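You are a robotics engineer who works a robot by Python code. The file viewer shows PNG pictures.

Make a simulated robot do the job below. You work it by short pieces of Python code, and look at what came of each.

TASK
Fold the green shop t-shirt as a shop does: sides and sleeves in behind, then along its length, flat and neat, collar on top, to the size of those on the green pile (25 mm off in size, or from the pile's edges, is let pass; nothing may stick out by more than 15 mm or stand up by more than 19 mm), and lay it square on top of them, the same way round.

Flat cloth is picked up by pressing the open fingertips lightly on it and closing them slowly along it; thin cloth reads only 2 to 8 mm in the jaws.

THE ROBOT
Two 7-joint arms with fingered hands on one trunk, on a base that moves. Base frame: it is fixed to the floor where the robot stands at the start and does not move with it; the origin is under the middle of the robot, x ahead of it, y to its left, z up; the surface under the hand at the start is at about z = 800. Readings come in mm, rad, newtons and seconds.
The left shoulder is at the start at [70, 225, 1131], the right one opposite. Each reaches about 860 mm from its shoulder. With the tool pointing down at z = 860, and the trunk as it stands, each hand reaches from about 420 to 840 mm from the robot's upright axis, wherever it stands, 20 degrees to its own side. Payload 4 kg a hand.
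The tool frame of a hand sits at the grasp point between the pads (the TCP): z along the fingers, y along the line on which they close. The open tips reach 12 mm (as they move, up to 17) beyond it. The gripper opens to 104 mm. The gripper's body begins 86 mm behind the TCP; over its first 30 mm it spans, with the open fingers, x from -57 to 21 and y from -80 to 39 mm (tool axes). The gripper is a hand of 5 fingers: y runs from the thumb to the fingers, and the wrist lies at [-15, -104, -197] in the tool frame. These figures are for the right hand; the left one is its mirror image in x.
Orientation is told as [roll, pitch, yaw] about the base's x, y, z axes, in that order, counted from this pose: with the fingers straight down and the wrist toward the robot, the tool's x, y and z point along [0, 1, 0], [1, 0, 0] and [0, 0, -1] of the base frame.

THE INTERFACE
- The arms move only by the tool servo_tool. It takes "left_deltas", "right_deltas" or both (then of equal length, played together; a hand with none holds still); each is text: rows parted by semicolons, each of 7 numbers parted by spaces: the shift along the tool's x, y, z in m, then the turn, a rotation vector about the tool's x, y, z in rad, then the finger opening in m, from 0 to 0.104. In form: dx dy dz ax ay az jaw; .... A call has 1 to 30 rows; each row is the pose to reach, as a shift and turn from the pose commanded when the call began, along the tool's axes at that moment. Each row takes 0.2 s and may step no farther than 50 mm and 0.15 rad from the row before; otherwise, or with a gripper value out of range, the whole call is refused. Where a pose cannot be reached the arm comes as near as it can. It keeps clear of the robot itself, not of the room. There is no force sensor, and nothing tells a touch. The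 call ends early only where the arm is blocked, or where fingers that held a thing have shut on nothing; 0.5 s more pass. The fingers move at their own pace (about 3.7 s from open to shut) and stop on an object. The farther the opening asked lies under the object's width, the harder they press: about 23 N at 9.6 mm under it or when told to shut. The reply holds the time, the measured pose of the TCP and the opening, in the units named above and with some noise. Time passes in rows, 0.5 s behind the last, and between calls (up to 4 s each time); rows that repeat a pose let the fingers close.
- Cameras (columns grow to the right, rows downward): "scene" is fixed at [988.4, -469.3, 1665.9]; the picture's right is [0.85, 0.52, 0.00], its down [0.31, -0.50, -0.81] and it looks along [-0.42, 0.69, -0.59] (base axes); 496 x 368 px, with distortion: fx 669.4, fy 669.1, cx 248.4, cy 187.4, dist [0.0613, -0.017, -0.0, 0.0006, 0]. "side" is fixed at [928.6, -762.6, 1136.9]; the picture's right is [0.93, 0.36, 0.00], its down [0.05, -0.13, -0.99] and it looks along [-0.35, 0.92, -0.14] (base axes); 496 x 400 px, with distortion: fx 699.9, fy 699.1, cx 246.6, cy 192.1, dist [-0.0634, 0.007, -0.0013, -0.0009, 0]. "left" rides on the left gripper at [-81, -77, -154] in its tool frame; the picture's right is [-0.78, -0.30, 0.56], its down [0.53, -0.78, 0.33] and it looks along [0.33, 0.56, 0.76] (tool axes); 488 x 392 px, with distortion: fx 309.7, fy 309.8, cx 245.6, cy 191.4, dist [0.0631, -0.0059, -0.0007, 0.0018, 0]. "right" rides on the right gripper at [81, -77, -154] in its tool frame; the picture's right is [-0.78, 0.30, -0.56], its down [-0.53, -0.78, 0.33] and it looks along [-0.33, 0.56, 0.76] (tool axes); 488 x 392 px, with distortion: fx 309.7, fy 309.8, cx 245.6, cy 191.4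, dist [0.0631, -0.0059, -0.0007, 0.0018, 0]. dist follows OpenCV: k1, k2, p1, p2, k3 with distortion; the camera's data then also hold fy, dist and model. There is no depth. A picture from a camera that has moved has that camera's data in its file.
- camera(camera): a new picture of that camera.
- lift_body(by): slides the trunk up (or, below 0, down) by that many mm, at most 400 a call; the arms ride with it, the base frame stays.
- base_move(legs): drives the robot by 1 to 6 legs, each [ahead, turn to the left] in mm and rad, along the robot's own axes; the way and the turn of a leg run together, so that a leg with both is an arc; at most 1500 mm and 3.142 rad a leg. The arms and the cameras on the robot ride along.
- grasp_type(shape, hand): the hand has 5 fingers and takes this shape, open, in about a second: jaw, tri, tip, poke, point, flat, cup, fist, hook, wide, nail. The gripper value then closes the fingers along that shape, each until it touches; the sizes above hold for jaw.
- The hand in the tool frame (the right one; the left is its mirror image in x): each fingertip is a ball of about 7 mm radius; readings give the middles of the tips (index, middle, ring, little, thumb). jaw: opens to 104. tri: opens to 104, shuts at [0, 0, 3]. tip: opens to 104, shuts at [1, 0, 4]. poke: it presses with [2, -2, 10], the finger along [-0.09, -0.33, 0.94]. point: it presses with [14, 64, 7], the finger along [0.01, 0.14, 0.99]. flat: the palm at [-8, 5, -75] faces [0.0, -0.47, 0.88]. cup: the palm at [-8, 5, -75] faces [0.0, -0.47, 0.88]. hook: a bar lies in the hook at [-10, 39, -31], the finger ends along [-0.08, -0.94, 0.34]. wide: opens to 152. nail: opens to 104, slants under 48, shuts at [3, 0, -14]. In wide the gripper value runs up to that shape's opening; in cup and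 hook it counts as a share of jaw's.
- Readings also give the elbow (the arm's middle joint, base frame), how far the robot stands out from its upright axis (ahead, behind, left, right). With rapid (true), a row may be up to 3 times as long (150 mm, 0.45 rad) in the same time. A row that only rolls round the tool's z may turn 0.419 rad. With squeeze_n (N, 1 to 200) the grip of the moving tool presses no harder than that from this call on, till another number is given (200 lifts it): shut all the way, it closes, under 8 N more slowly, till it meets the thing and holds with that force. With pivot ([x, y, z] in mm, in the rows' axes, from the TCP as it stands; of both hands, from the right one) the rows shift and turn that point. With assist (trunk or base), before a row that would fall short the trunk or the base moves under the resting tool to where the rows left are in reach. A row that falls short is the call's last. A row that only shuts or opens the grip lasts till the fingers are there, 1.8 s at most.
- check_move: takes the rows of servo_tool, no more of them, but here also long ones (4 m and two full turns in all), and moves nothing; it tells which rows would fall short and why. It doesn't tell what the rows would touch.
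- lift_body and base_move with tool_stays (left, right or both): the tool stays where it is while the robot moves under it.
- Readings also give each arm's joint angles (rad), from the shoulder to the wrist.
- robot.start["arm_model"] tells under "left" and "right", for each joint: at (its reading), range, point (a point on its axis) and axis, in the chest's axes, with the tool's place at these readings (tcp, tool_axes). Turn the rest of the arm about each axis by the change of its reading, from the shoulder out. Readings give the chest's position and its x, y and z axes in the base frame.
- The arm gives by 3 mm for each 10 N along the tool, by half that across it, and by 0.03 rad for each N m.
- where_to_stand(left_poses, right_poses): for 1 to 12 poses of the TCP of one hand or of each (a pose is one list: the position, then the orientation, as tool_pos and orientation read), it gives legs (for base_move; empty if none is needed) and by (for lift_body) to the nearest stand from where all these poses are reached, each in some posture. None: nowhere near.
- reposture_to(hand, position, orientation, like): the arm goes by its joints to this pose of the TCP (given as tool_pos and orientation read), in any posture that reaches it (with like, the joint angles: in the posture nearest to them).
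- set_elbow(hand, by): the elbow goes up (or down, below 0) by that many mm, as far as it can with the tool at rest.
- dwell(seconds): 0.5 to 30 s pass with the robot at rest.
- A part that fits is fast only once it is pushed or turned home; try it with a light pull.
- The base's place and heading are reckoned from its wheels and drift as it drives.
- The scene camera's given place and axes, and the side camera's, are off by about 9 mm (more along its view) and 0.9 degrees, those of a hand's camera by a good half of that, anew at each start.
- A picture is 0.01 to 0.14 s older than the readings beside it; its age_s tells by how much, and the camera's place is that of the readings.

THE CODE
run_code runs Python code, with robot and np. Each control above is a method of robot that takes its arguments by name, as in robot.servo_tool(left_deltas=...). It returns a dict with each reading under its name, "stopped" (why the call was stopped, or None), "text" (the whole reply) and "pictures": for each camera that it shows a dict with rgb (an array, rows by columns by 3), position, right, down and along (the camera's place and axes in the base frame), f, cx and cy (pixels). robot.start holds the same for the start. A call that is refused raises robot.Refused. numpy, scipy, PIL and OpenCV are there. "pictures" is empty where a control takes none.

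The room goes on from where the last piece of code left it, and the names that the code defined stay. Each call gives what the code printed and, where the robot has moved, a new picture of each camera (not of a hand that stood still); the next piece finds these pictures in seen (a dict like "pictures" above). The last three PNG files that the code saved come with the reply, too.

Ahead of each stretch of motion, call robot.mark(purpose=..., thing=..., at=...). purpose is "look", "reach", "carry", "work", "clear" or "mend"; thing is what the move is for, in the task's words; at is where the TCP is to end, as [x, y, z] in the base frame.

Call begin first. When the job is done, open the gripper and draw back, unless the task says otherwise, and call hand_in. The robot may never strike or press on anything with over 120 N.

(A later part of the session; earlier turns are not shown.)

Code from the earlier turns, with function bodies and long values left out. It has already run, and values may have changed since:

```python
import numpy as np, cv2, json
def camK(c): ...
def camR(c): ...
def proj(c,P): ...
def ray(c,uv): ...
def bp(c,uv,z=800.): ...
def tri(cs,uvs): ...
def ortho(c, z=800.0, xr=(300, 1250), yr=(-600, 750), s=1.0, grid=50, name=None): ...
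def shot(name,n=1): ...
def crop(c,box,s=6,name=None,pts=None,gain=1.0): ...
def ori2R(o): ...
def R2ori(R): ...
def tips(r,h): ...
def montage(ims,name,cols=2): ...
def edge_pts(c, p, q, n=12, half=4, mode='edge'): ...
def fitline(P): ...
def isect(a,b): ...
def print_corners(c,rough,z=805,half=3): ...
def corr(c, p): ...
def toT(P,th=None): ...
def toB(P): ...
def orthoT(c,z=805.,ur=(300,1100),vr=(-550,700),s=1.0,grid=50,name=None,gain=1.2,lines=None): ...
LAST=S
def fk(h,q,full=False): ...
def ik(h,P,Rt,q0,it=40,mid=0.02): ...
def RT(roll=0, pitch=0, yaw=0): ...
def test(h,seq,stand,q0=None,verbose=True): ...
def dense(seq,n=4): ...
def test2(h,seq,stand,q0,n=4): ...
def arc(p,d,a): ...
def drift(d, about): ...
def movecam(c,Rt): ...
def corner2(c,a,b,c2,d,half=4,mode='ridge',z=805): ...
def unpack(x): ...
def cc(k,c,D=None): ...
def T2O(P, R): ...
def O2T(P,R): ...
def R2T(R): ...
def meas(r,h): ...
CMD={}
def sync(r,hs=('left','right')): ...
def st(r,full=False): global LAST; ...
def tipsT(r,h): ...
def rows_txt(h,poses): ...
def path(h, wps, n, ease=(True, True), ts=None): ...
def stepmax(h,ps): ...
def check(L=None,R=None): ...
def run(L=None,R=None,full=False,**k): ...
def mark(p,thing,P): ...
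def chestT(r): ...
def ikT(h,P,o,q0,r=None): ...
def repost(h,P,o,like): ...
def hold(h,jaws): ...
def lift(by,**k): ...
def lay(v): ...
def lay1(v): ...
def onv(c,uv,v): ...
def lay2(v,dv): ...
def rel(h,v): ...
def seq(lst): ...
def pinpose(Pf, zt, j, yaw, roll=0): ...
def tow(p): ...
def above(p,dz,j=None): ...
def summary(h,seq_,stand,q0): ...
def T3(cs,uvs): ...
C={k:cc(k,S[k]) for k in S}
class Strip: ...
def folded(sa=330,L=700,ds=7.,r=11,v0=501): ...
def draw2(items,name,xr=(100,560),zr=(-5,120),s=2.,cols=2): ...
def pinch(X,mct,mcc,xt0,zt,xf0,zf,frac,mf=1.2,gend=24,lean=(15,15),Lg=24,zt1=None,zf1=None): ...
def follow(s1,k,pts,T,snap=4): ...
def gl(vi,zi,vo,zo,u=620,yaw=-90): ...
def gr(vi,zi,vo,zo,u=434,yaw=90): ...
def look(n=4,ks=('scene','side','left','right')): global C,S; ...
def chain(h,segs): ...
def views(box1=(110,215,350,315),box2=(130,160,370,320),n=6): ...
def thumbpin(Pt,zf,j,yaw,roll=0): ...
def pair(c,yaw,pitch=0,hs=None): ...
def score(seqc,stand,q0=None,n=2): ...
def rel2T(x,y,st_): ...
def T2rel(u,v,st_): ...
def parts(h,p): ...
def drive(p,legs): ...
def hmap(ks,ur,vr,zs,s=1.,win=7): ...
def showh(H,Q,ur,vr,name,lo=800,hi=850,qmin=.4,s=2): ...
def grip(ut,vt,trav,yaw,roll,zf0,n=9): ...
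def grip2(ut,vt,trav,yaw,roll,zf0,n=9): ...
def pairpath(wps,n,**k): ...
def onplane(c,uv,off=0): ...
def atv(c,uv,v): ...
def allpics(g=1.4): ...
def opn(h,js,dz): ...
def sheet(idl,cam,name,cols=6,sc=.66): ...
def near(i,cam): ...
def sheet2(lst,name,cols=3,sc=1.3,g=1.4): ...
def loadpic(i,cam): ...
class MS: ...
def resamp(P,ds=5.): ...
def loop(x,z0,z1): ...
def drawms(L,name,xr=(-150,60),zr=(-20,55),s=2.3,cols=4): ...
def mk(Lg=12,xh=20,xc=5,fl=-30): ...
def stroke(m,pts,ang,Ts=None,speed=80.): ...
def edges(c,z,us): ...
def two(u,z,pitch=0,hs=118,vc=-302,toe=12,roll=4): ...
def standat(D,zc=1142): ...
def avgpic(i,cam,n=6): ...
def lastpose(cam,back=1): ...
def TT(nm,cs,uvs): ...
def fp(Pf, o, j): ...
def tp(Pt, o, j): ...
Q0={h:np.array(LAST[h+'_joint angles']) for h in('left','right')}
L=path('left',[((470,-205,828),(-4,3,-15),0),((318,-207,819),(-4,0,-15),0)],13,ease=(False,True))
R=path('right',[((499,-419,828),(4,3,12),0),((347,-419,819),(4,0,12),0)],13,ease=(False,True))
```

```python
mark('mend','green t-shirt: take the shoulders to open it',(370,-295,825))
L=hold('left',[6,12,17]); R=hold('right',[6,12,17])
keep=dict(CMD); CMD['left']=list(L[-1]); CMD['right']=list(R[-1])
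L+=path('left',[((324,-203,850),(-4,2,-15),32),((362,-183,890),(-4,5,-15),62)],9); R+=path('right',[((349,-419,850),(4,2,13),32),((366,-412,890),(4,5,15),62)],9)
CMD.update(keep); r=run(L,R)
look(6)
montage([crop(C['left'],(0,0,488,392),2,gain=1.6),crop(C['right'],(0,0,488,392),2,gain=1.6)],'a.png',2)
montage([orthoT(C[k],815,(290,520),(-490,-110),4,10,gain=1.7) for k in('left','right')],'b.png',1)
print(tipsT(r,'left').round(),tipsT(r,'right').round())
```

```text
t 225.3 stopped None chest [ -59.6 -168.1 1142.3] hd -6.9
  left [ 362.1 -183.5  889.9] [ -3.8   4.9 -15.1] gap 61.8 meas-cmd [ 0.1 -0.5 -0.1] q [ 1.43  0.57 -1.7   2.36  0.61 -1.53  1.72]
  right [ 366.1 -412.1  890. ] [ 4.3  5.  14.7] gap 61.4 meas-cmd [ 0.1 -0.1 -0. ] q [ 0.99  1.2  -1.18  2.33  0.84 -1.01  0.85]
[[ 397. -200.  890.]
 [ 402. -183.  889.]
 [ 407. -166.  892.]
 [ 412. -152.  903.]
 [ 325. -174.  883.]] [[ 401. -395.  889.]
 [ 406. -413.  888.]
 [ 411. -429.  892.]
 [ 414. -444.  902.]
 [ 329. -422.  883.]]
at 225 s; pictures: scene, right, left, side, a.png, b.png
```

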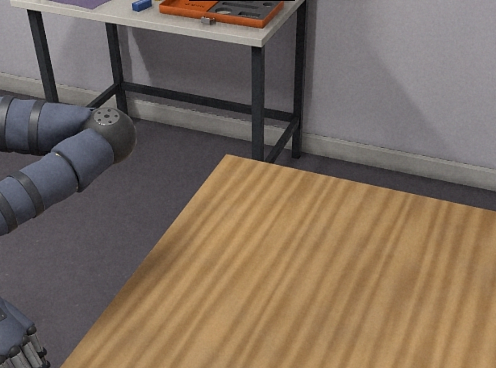

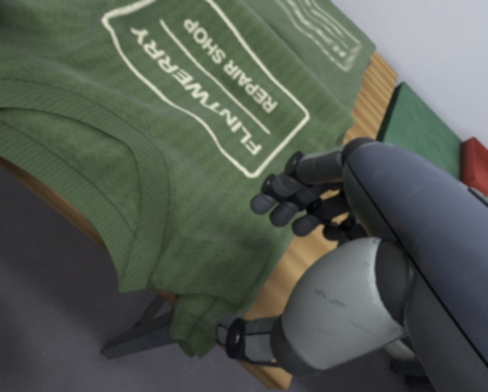

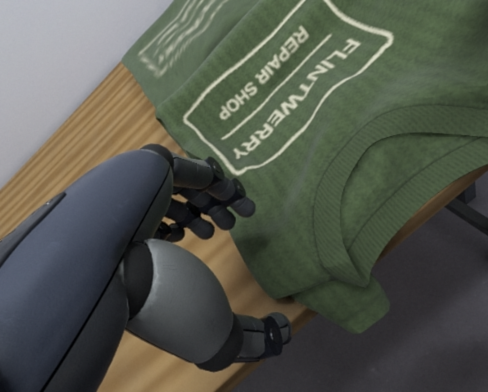

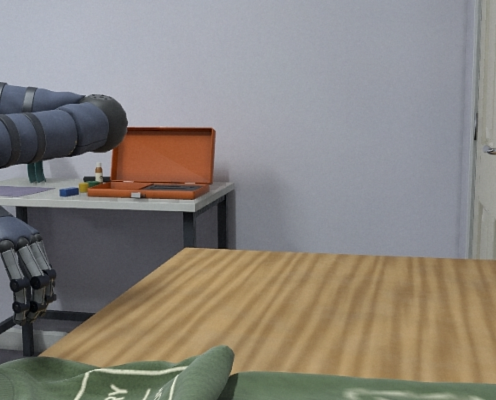

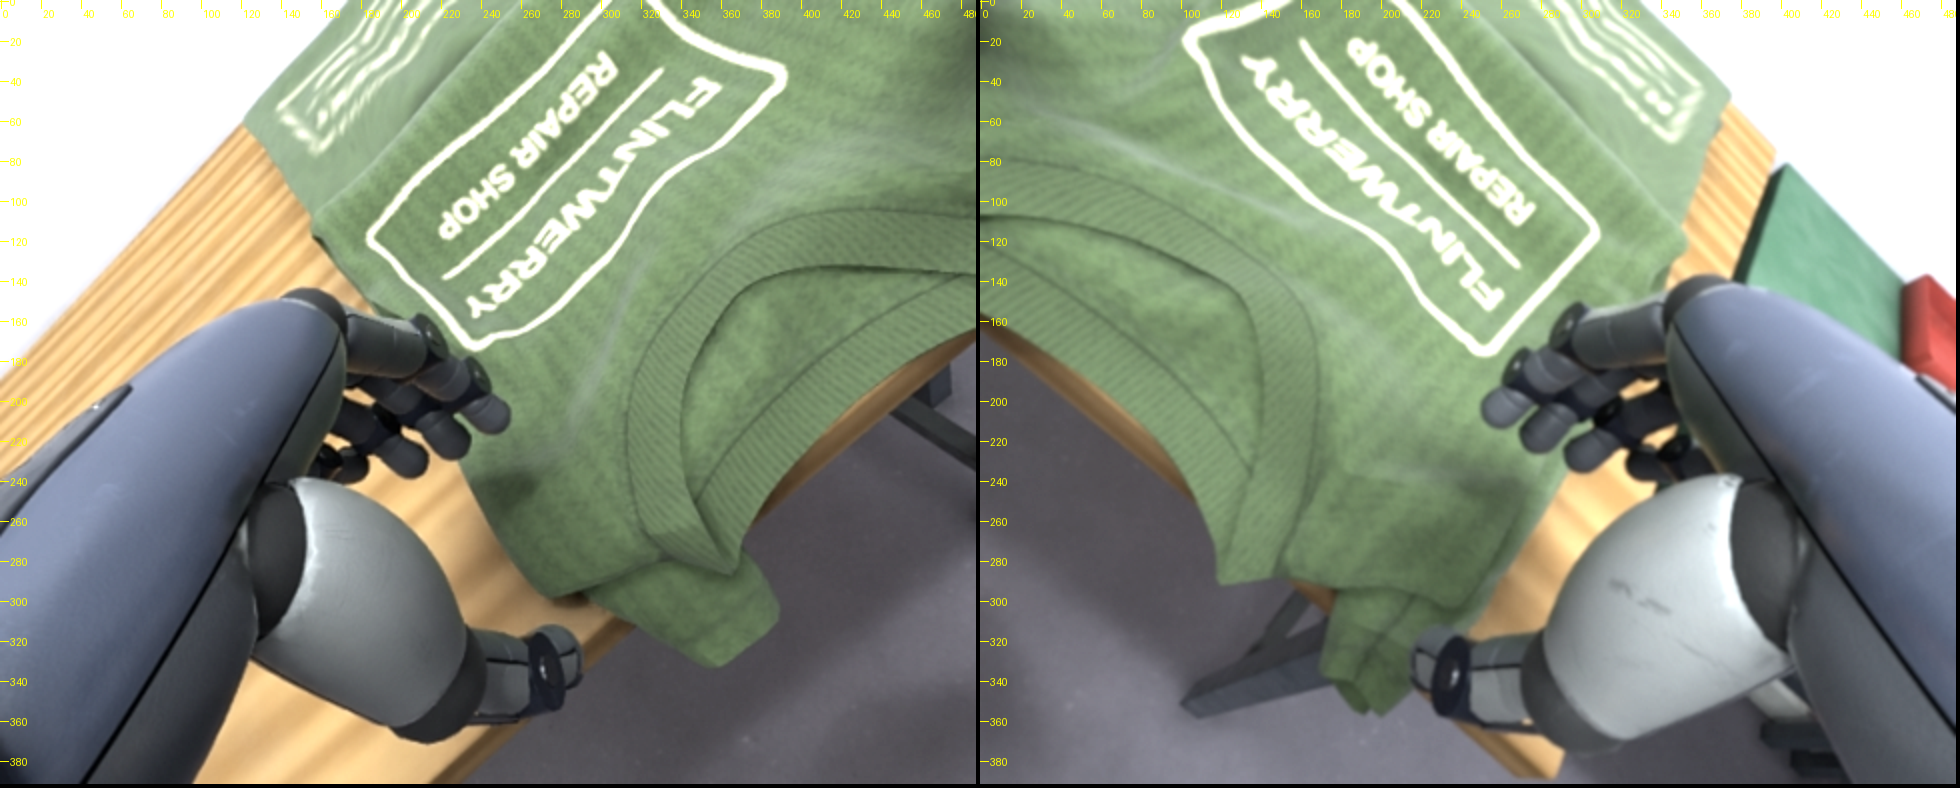

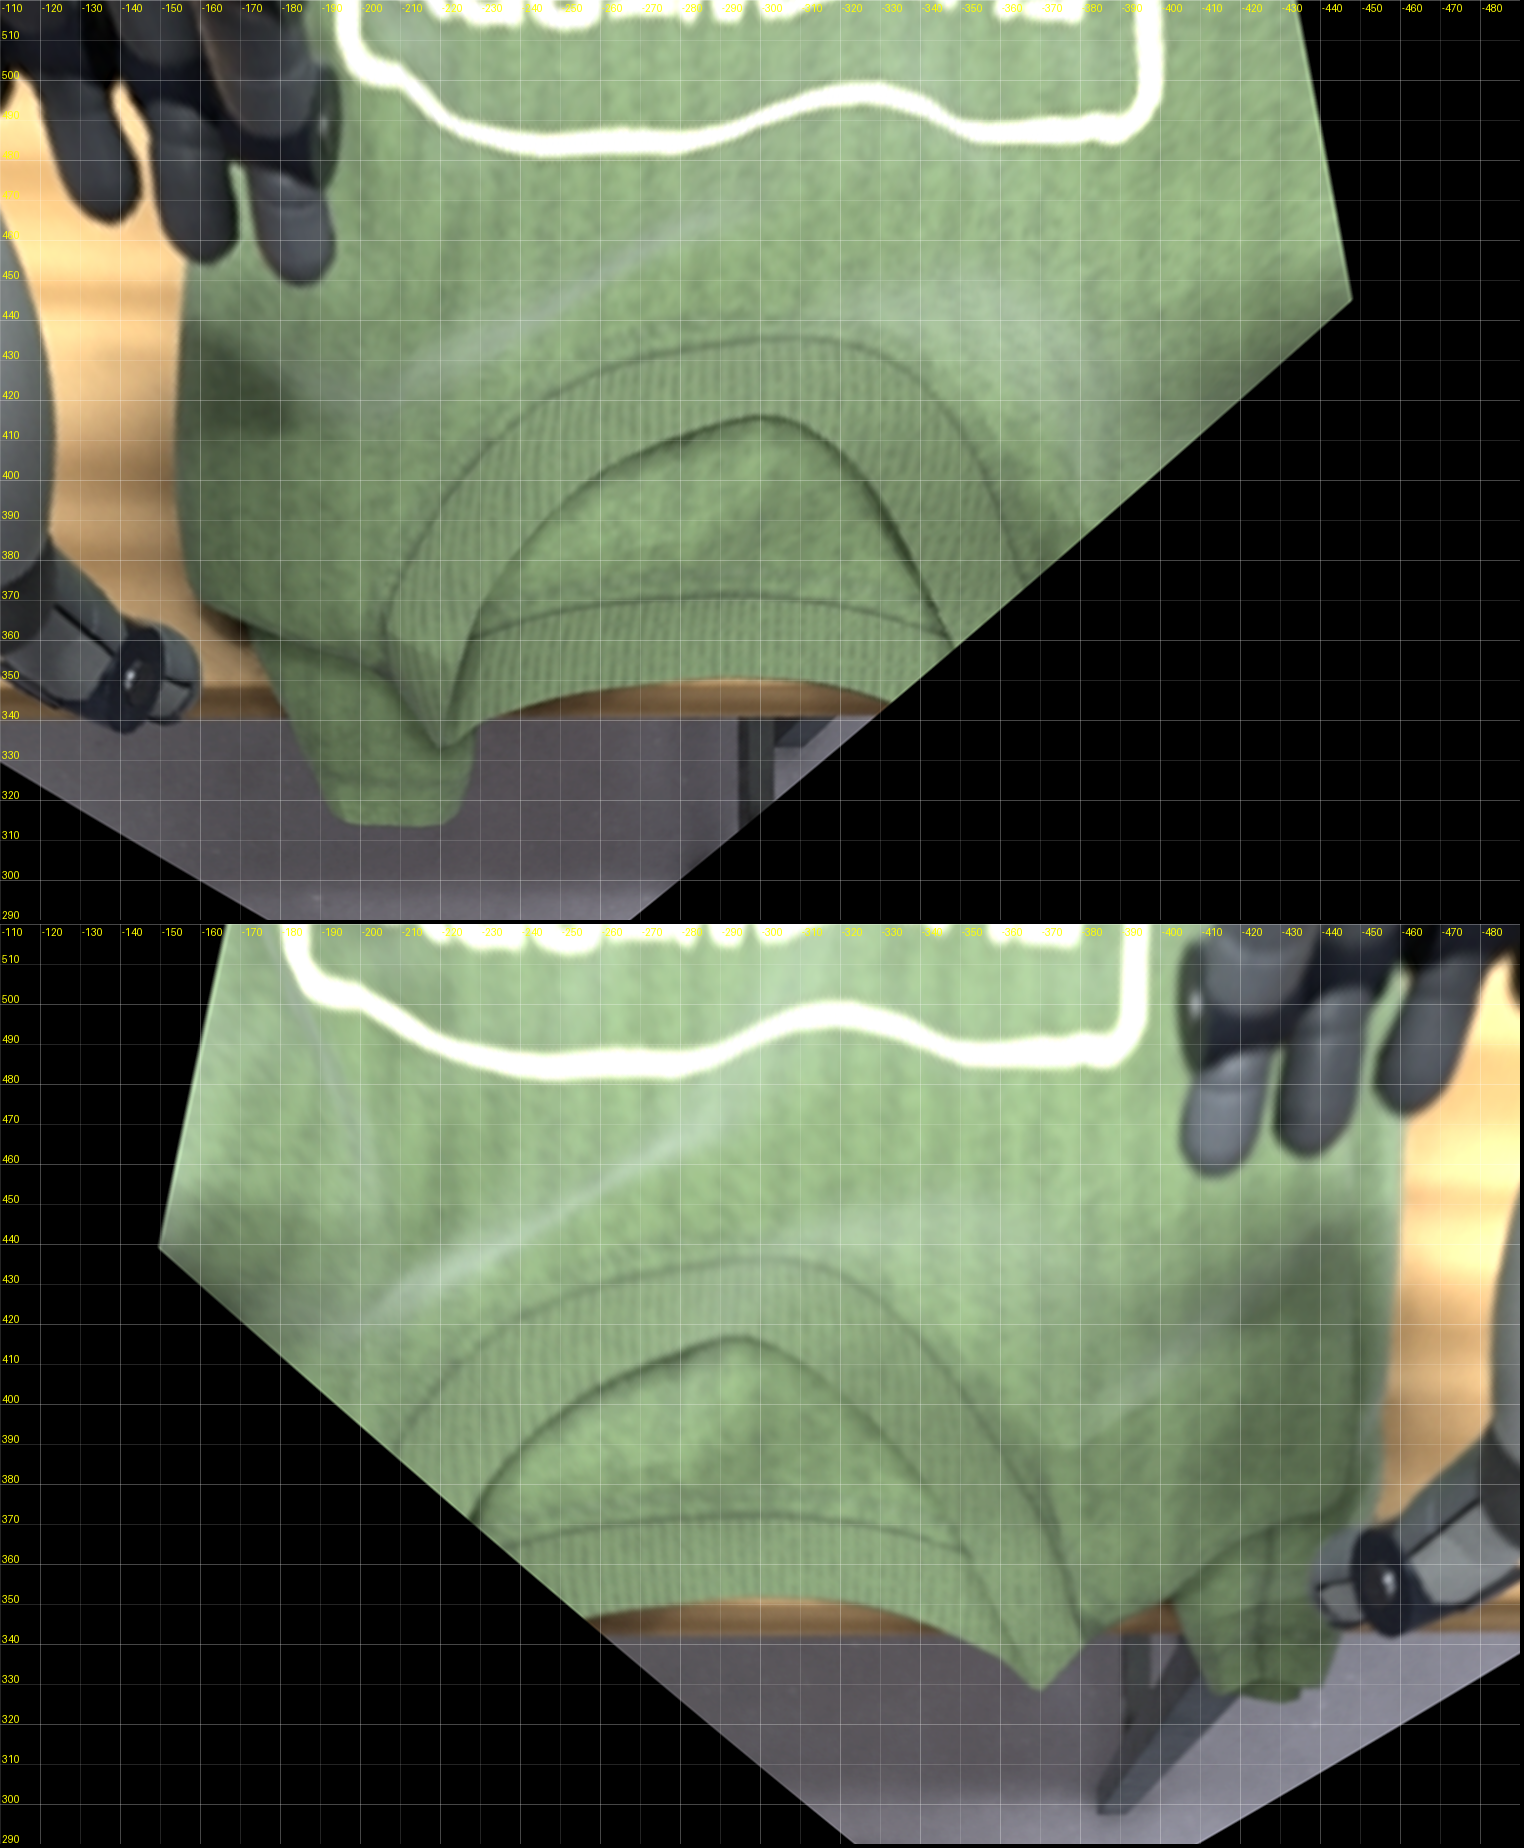

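```python
def tf(Pt,zf,j,yaw,roll,lim=24):   # thumb tip at Pt, fingertips at height zf
    th=np.degrees(np.arcsin(np.clip((zf-Pt[2]+1.4)/(j+15),-1,1))); return tp(Pt,(roll,np.clip(th,-lim,lim),yaw),j)
sq={}
for h,Pt,yaw,roll in (('left',np.array([344,-175,807.]),-10,-4),('right',np.array([350,-428,811.]),10,4)):
    p=tf(Pt,822,45,yaw,roll)
    s=path(h,[above(p,22,46),above(p,0)],7)
    zt=Pt[2]
    for j,du,z,zf in ((40,0,zt,822),(35,0,zt,821.5),(30,0,zt,821),(25,1,max(zt,808.5),821),(20,2,max(zt,810),820.5),(15,3,812,820),(10,4,813.5,820),(5,5,815,820)):
        s.append(tf(np.r_[Pt[0]+du,Pt[1],z],zf,j,yaw,roll,20))
    s+=[(s[-1][0],s[-1][1],0.)]*2; sq[h]=s
    print([round(float(R2T(x[1])[1])) for x in s])
check(sq['left'],sq['right']); r=run(sq['left'],sq['right'],True)
look(4)
montage([crop(C['left'],(130,100,488,370),3,gain=1.8),crop(C['right'],(0,100,358,370),3,gain=1.8)],'a.png',1)
```

```text
[6, 9, 13, 15, 16, 16, 16, 17, 19, 20, 20, 20, 18, 18, 19, 19, 19]
[6, 8, 10, 12, 12, 12, 12, 13, 14, 15, 17, 18, 18, 18, 19, 19, 19]
left 17 rows, max step 18.4 mm 0.064 rad
right 17 rows, max step 18.1 mm 0.046 rad
every row is in reach
left fingertips at the last pose, as now bent (base frame): [[423.0, -119.0, 830.0], [424.0, -102.0, 829.0], [423.0, -85.0, 831.0], [423.0, -69.0, 842.0], [351.0, -112.0, 806.0]]
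right fingertips at the last pose, as now bent (base frame): [[467.0, -340.0, 830.0], [473.0, -355.0, 829.0], [479.0, -372.0, 832.0], [481.0, -387.0, 842.0], [400.0, -370.0, 806.0]]
t 229.6 stopped None chest [ -59.7 -167.9 1142.7] hd -6.9
  left [ 357.5 -176.6  820.9] [-4.1 18.7 -9.9] gap 8.1 meas-cmd [ 0.  -0.3  0.1] q [ 1.24  0.51 -1.97  2.33  0.03 -1.68  1.94]
    tips [[-6.3, 10.8, 4.0], [10.7, 10.3, 2.7], [27.3, 7.2, 0.8], [43.9, 9.4, -11.9], [-2.0, -2.8, 0.3]]
  right [ 364.  -426.5  821.6] [ 3.9 18.9 10.1] gap 11.8 meas-cmd [0.5 0.2 0.8] q [ 0.64  1.26 -1.22  2.31  0.08 -0.74  1.28]
    tips [[6.4, 13.5, 4.0], [-11.3, 14.4, 4.1], [-27.0, 8.7, 0.9], [-42.5, 11.4, -12.3], [2.7, -5.2, 1.4]]
at 230 s; pictures: scene, right, left, side, a.png
```

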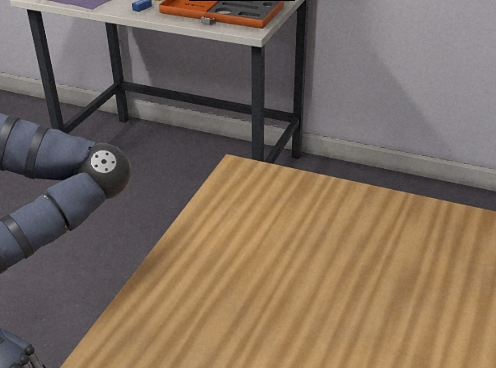

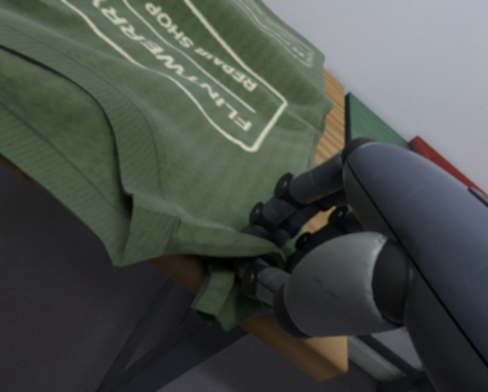

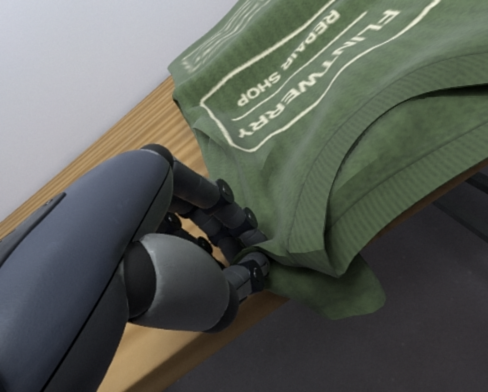

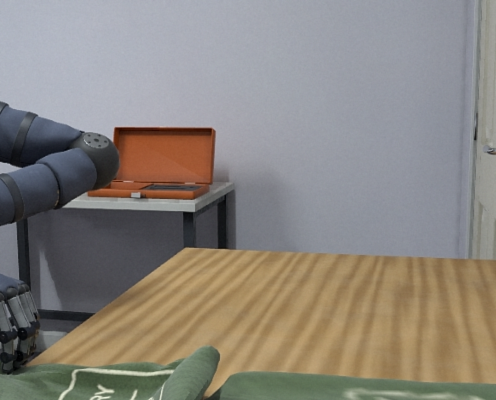

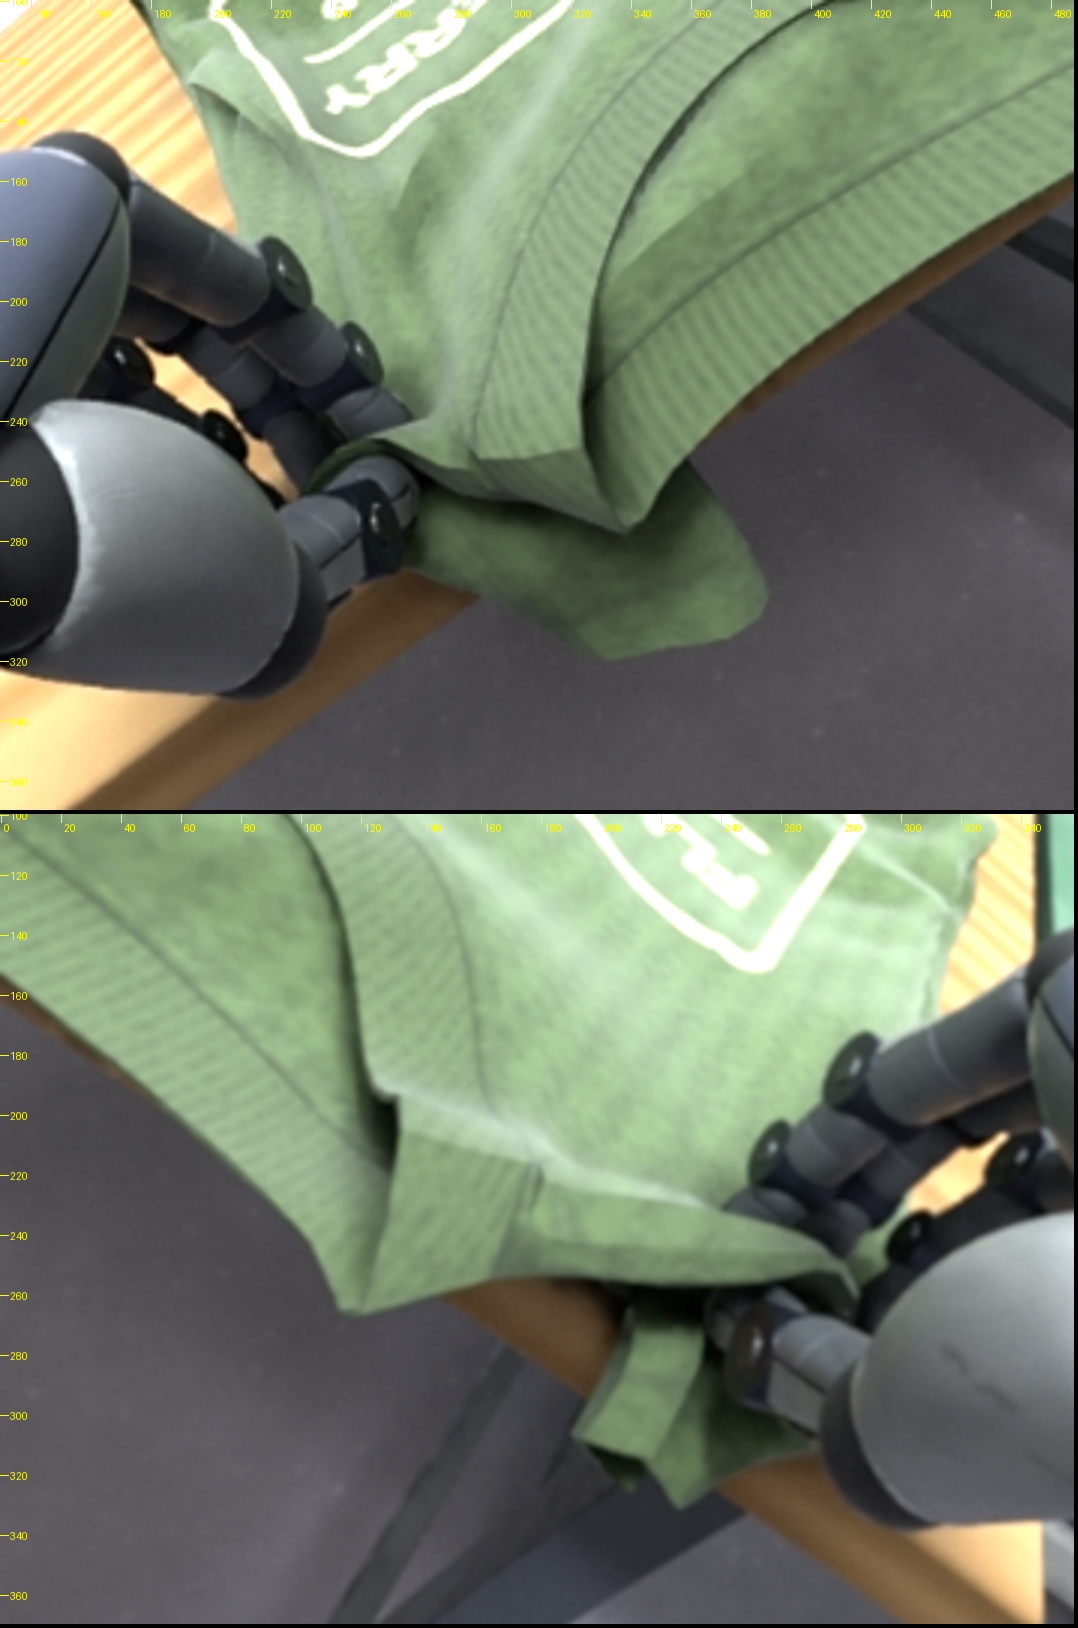

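```python
mark('mend','green t-shirt: open the upper half onto the pile',(975,-300,860))
L=path('left',[((362,-177,845),(-4,14,-10),0),((385,-178,885),(-4,6,-10),0)],5,ease=(True,False)); R=path('right',[((368,-427,845),(4,14,10),0),((388,-428,885),(4,6,10),0)],5,ease=(True,False))
r=run(L,R,True)
look(4)
montage([crop(C['left'],(100,60,488,392),3,gain=1.8),crop(C['right'],(0,60,388,392),3,gain=1.8)],'a.png',1)
```

```text
t 231.1 stopped None chest [ -59.2 -167.8 1142.9] hd -6.9
  left [ 385.7 -177.8  885.4] [-4.1  5.8 -9.9] gap 6.3 meas-cmd [0.7 0.2 0.4] q [ 1.42  0.58 -1.7   2.3   0.58 -1.55  1.75]
    tips [[-7.3, 10.9, 3.7], [11.5, 8.1, 2.4], [27.1, 5.1, 0.8], [42.4, 7.1, -12.1], [-2.3, -1.7, 0.0]]
  right [ 388.7 -427.5  884.4] [ 4.1  5.9 10. ] gap 10.4 meas-cmd [ 0.7  0.5 -0.6] q [ 0.99  1.18 -1.18  2.26  0.79 -1.01  0.91]
    tips [[6.2, 12.0, 4.5], [-11.7, 12.7, 3.7], [-27.0, 8.6, 1.5], [-42.9, 9.8, -11.9], [0.9, -4.7, 1.2]]
at 231 s; pictures: scene, right, left, side, a.png
```

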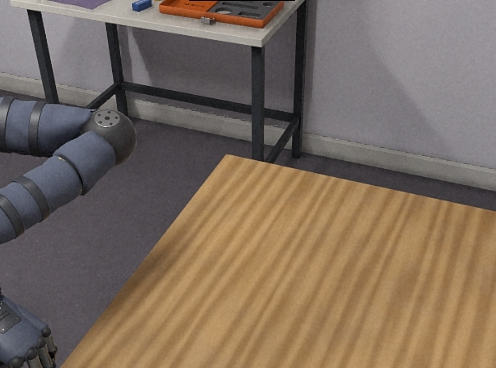

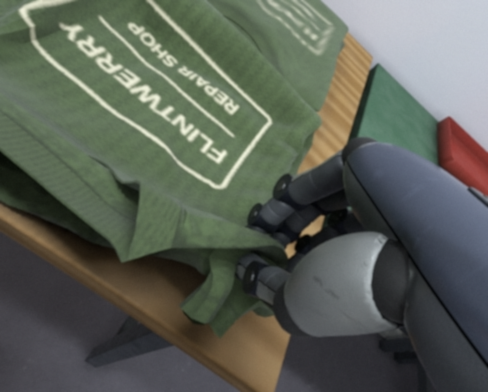

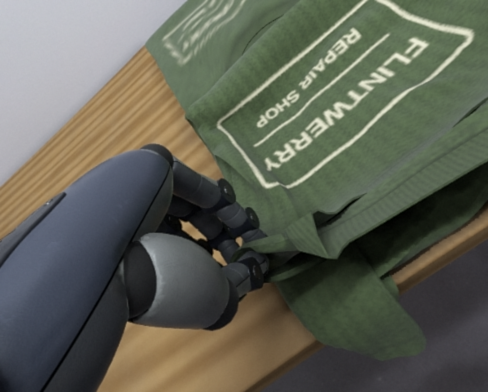

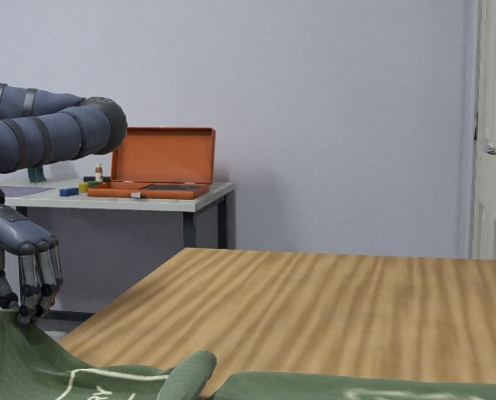

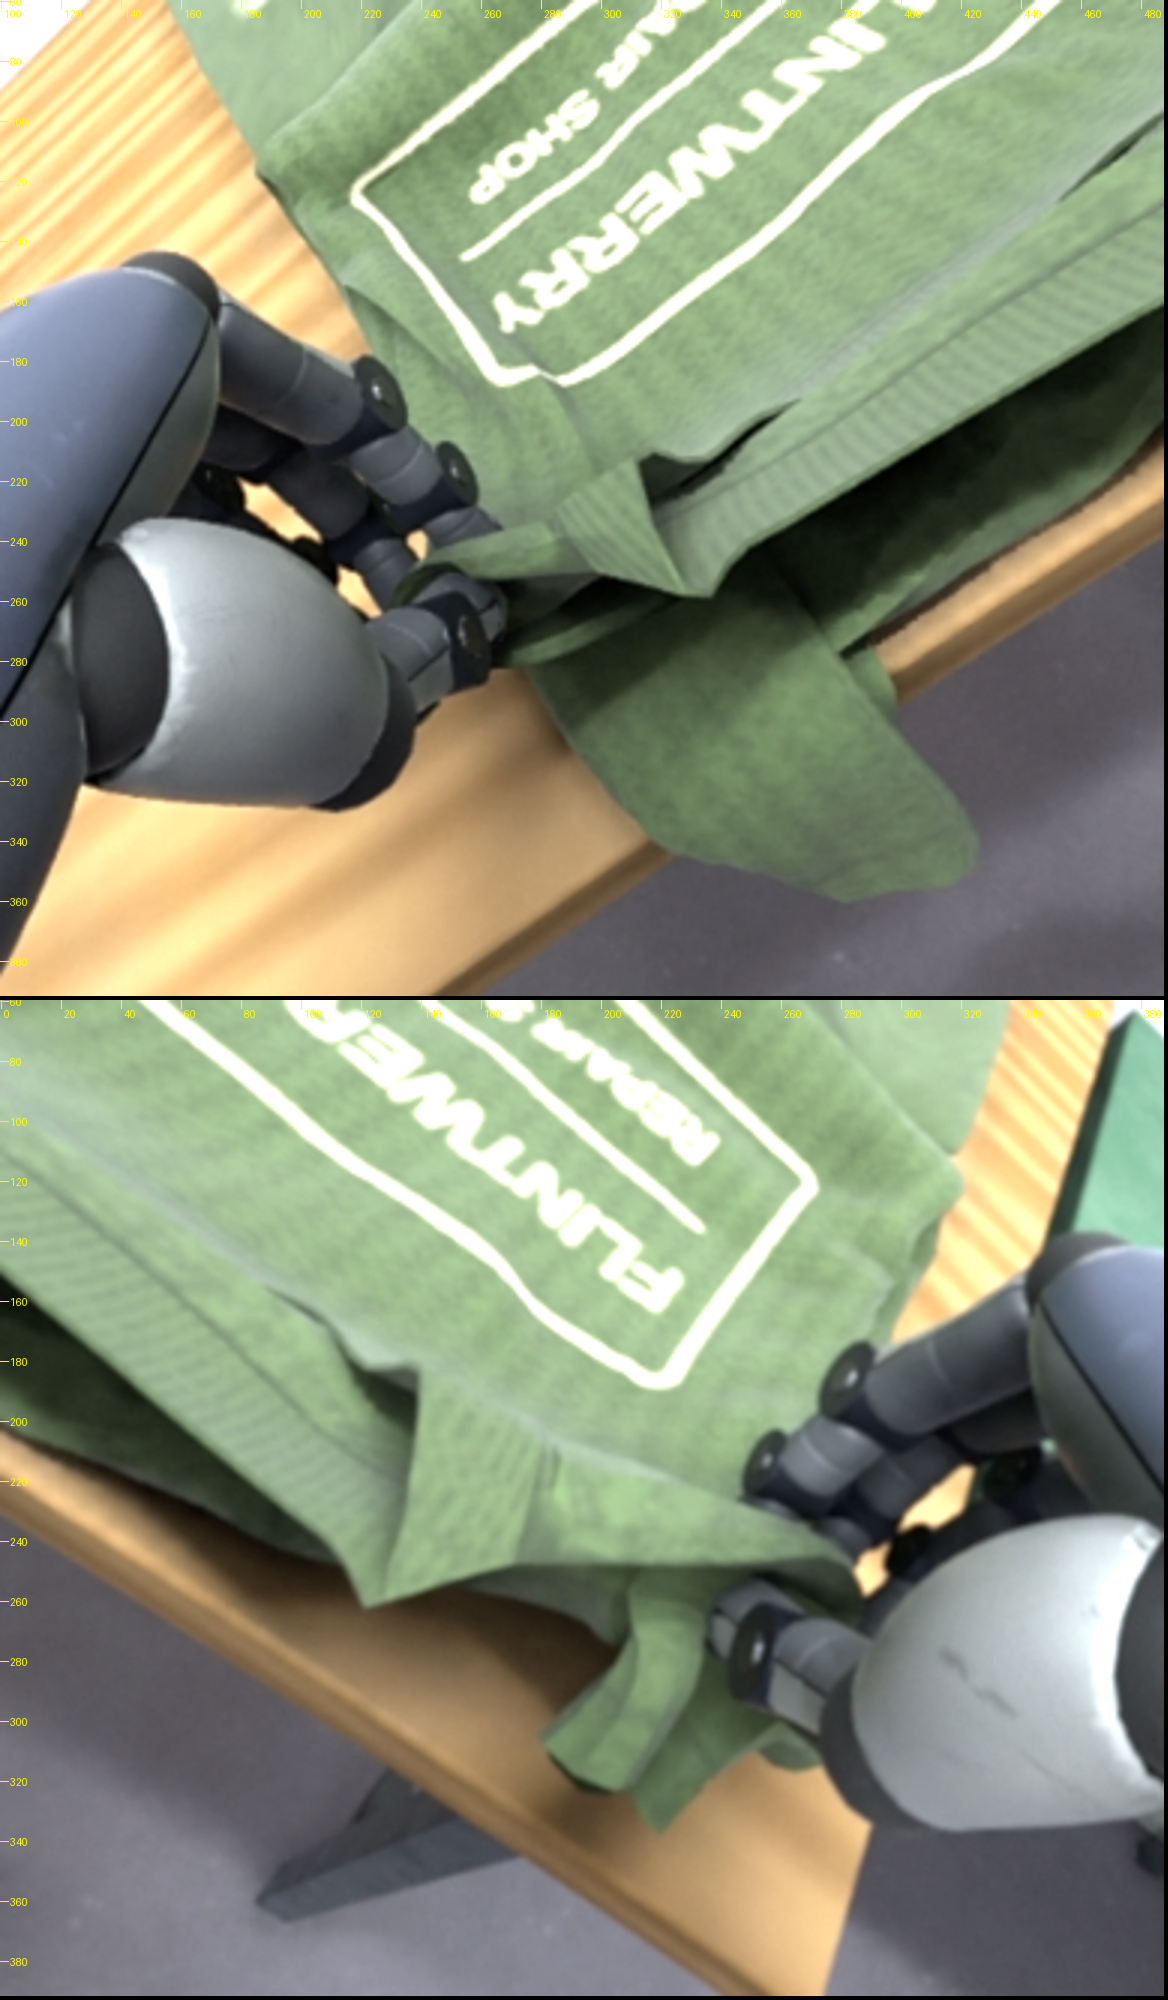

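```python
mark('mend','green t-shirt: free the hem corner from the right pinch',(380,-425,840))
Pt=np.array([362,-426,818.]); o=(4,18,10)
p=tp(Pt,o,6)
R=path('right',[(p[0],o,0)],5)
R+=[tp(Pt,o,j) for j in (12,17,22)]+[tp(Pt+d,o,24) for d in ([1,1,4],[2,2,9],[3,3,14])]
r=run(None,R,True)
look(4,('right','left'))
crop(C['right'],(60,140,358,370),5,'a.png',gain=1.9)
```

```text
t 234.2 stopped None chest [ -59.5 -168.1 1142.9] hd -6.9
  left [ 385.1 -178.3  885.1] [-4.1  5.9 -9.9] gap 6.3 meas-cmd [ 0.1 -0.3  0.1] q [ 1.42  0.58 -1.7   2.3   0.58 -1.55  1.75]
    tips [[-7.3, 10.9, 3.7], [11.5, 8.1, 2.4], [27.1, 5.1, 0.8], [42.4, 6.7, -11.6], [-2.3, -1.7, 0.0]]
  right [ 382.5 -420.2  840.4] [ 4.  17.9 10. ] gap 24.1 meas-cmd [ 0.  -0.  -0.3] q [ 0.74  1.22 -1.22  2.3   0.23 -0.79  1.19]
    tips [[6.3, 18.8, 4.0], [-10.6, 19.1, 4.1], [-28.0, 17.2, -0.9], [-43.2, 19.2, -11.9], [0.4, -19.4, 3.5]]
at 234 s; pictures: scene, right, side, a.png
```

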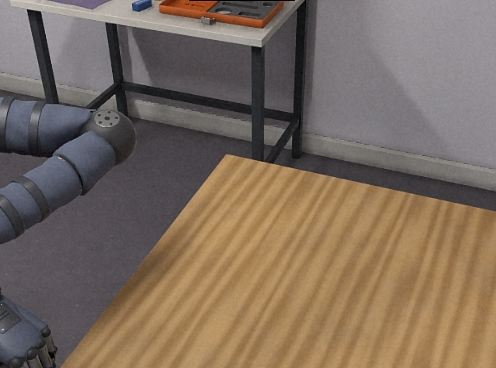

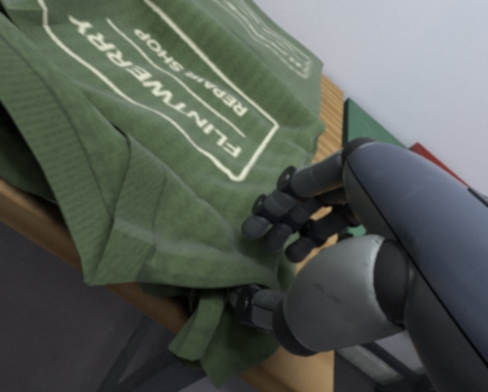

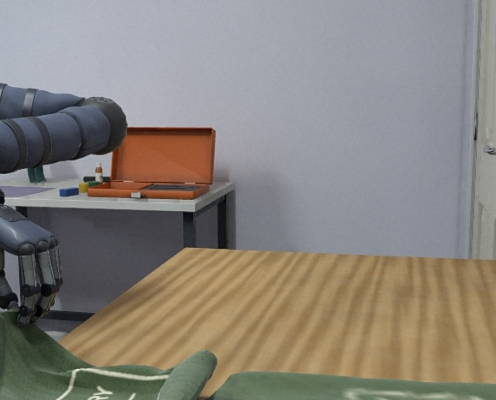

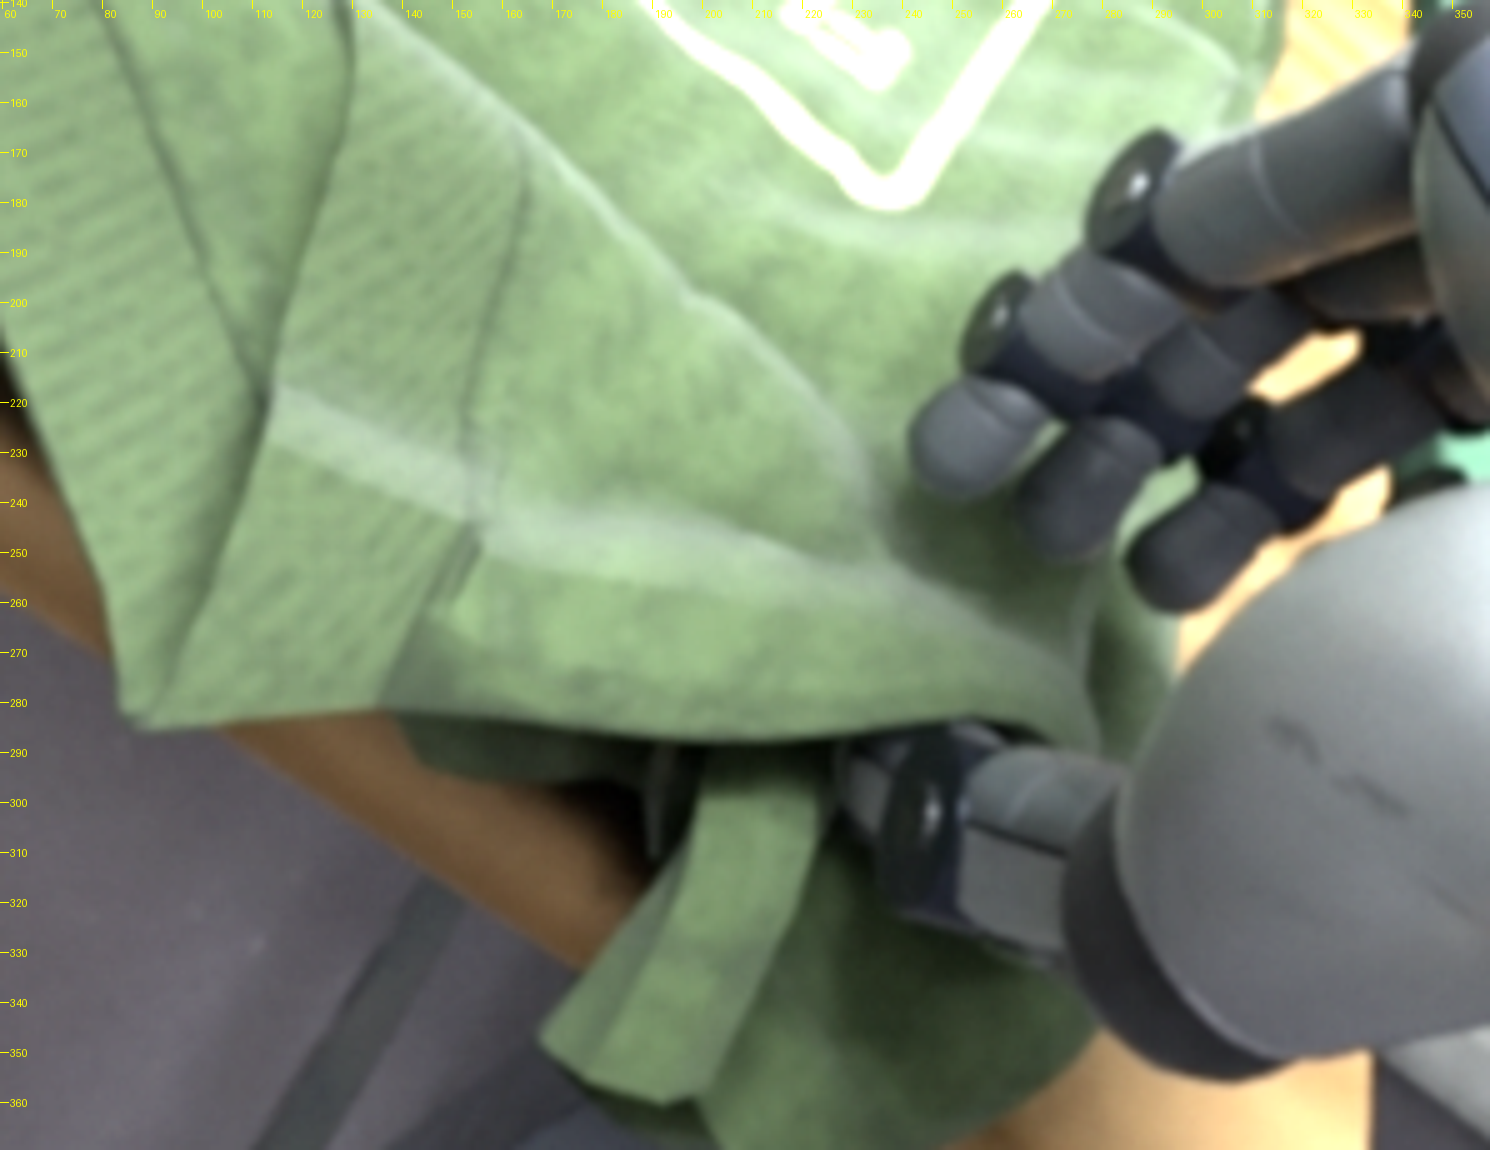

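```python
Pt=np.array([365,-423,832.])
R=[tp(Pt+d,o,j) for d,j in (([1,0,1],19),([2,0,2],14),([3,0,2],9),([3,0,2],4))]
R+=[(R[-1][0],R[-1][1],0.)]*2
keep=dict(CMD); CMD['right']=list(R[-1]); R+=path('right',[((392,-426,885),(4,6,10),0)],4,ease=(True,False)); CMD.update(keep)
mark('mend','green t-shirt: open the upper half onto the pile',(975,-300,860))
r=run(None,R,True)
look(4,('right','left'))
montage([crop(C['left'],(100,60,488,392),2,gain=1.8),crop(C['right'],(0,60,388,392),2,gain=1.8)],'a.png',2)
```

```text
t 237.1 stopped None chest [ -59.4 -168.  1142.9] hd -6.9
  left [ 385.1 -178.2  885. ] [-4.1  5.9 -9.9] gap 6.3 meas-cmd [ 0.1 -0.2 -0. ] q [ 1.42  0.58 -1.7   2.3   0.58 -1.55  1.75]
    tips [[-7.3, 10.9, 3.7], [11.5, 8.1, 2.4], [27.1, 5.1, 0.8], [42.4, 6.7, -11.6], [-2.3, -1.7, 0.0]]
  right [ 392.3 -425.6  884.8] [ 3.9  6.1 10. ] gap 3.7 meas-cmd [ 0.3  0.4 -0.2] q [ 1.    1.17 -1.2   2.26  0.78 -1.01  0.91]
    tips [[5.4, 8.1, 4.6], [-11.1, 9.1, 4.1], [-29.1, 2.7, 2.0], [-43.2, 5.5, -11.9], [0.1, -8.2, 2.5]]
at 237 s; pictures: scene, right, side, a.png
```

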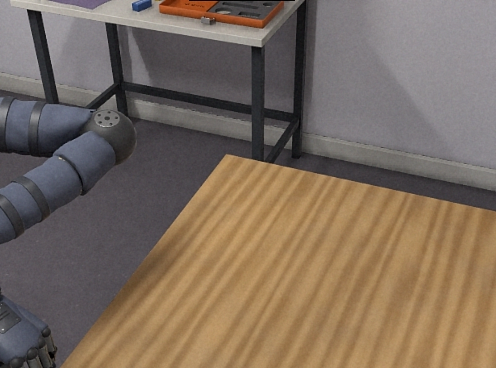

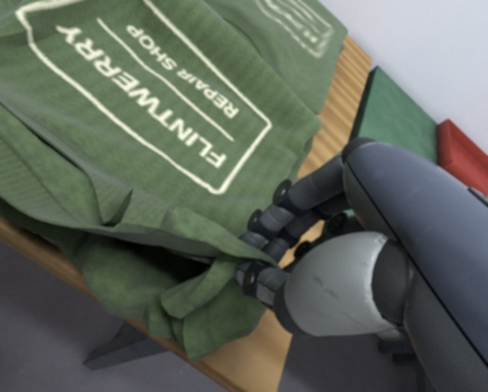

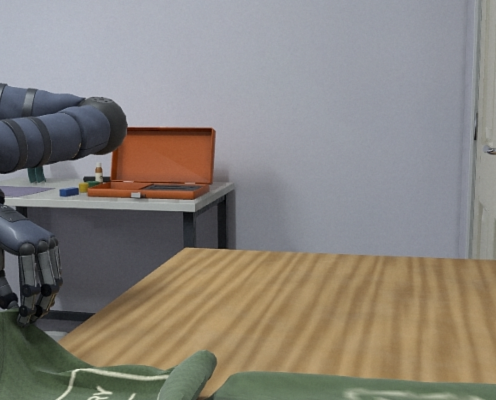

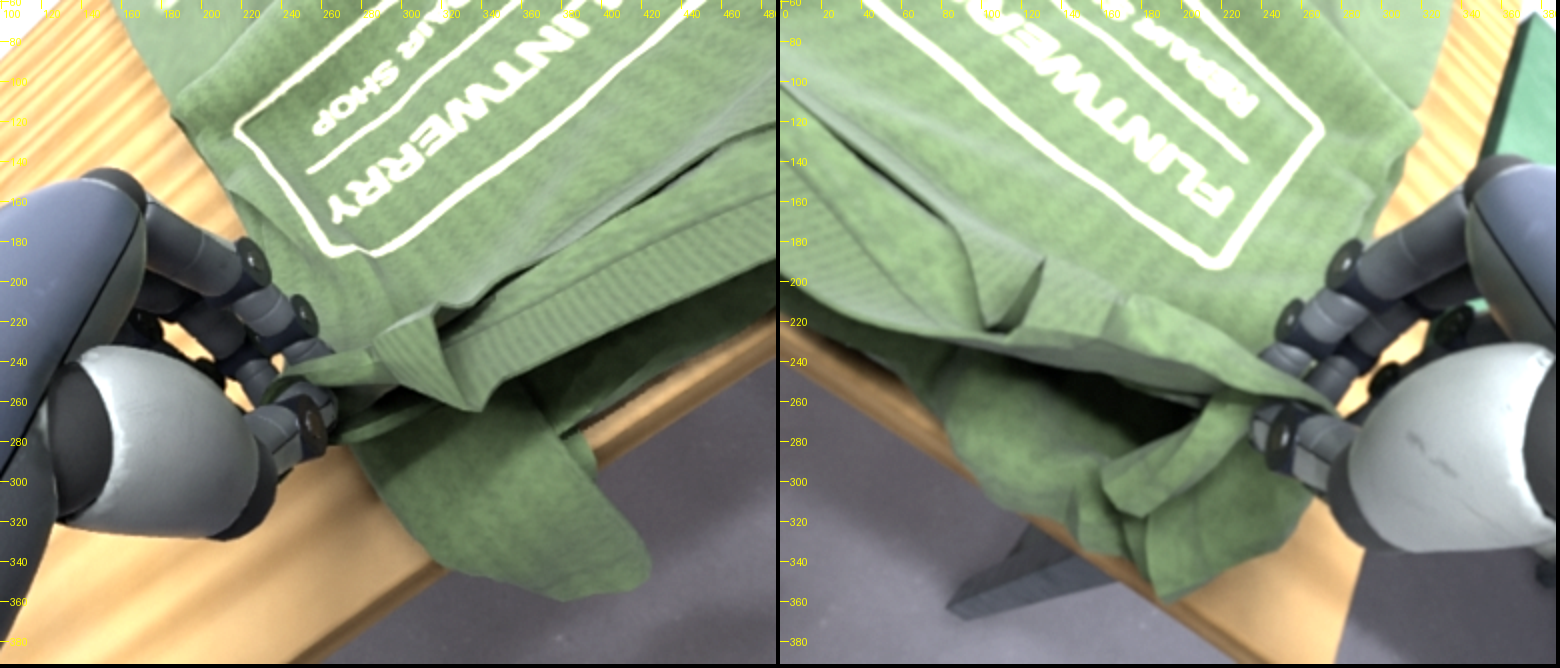

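```python
P1R=lastpose('right',1)
crop(C['right'],(60,190,310,370),7,'a.png',gain=2.0)
TT('ridge tip',[P1R,C['right']],[(167,347),(160,301)])
TT('ridge tip2',[P1R,C['right']],[(194,360),(177,317)])
```

```text
ridge tip [ 693.2 -609.3  -45.8] [[-19.4, -2.5], [17.7, 0.7]]
ridge tip2 [ 696.2 -693.6  -33.8] [[-24.2, 0.9], [21.7, -2.9]]
at 237 s; pictures: a.png
```

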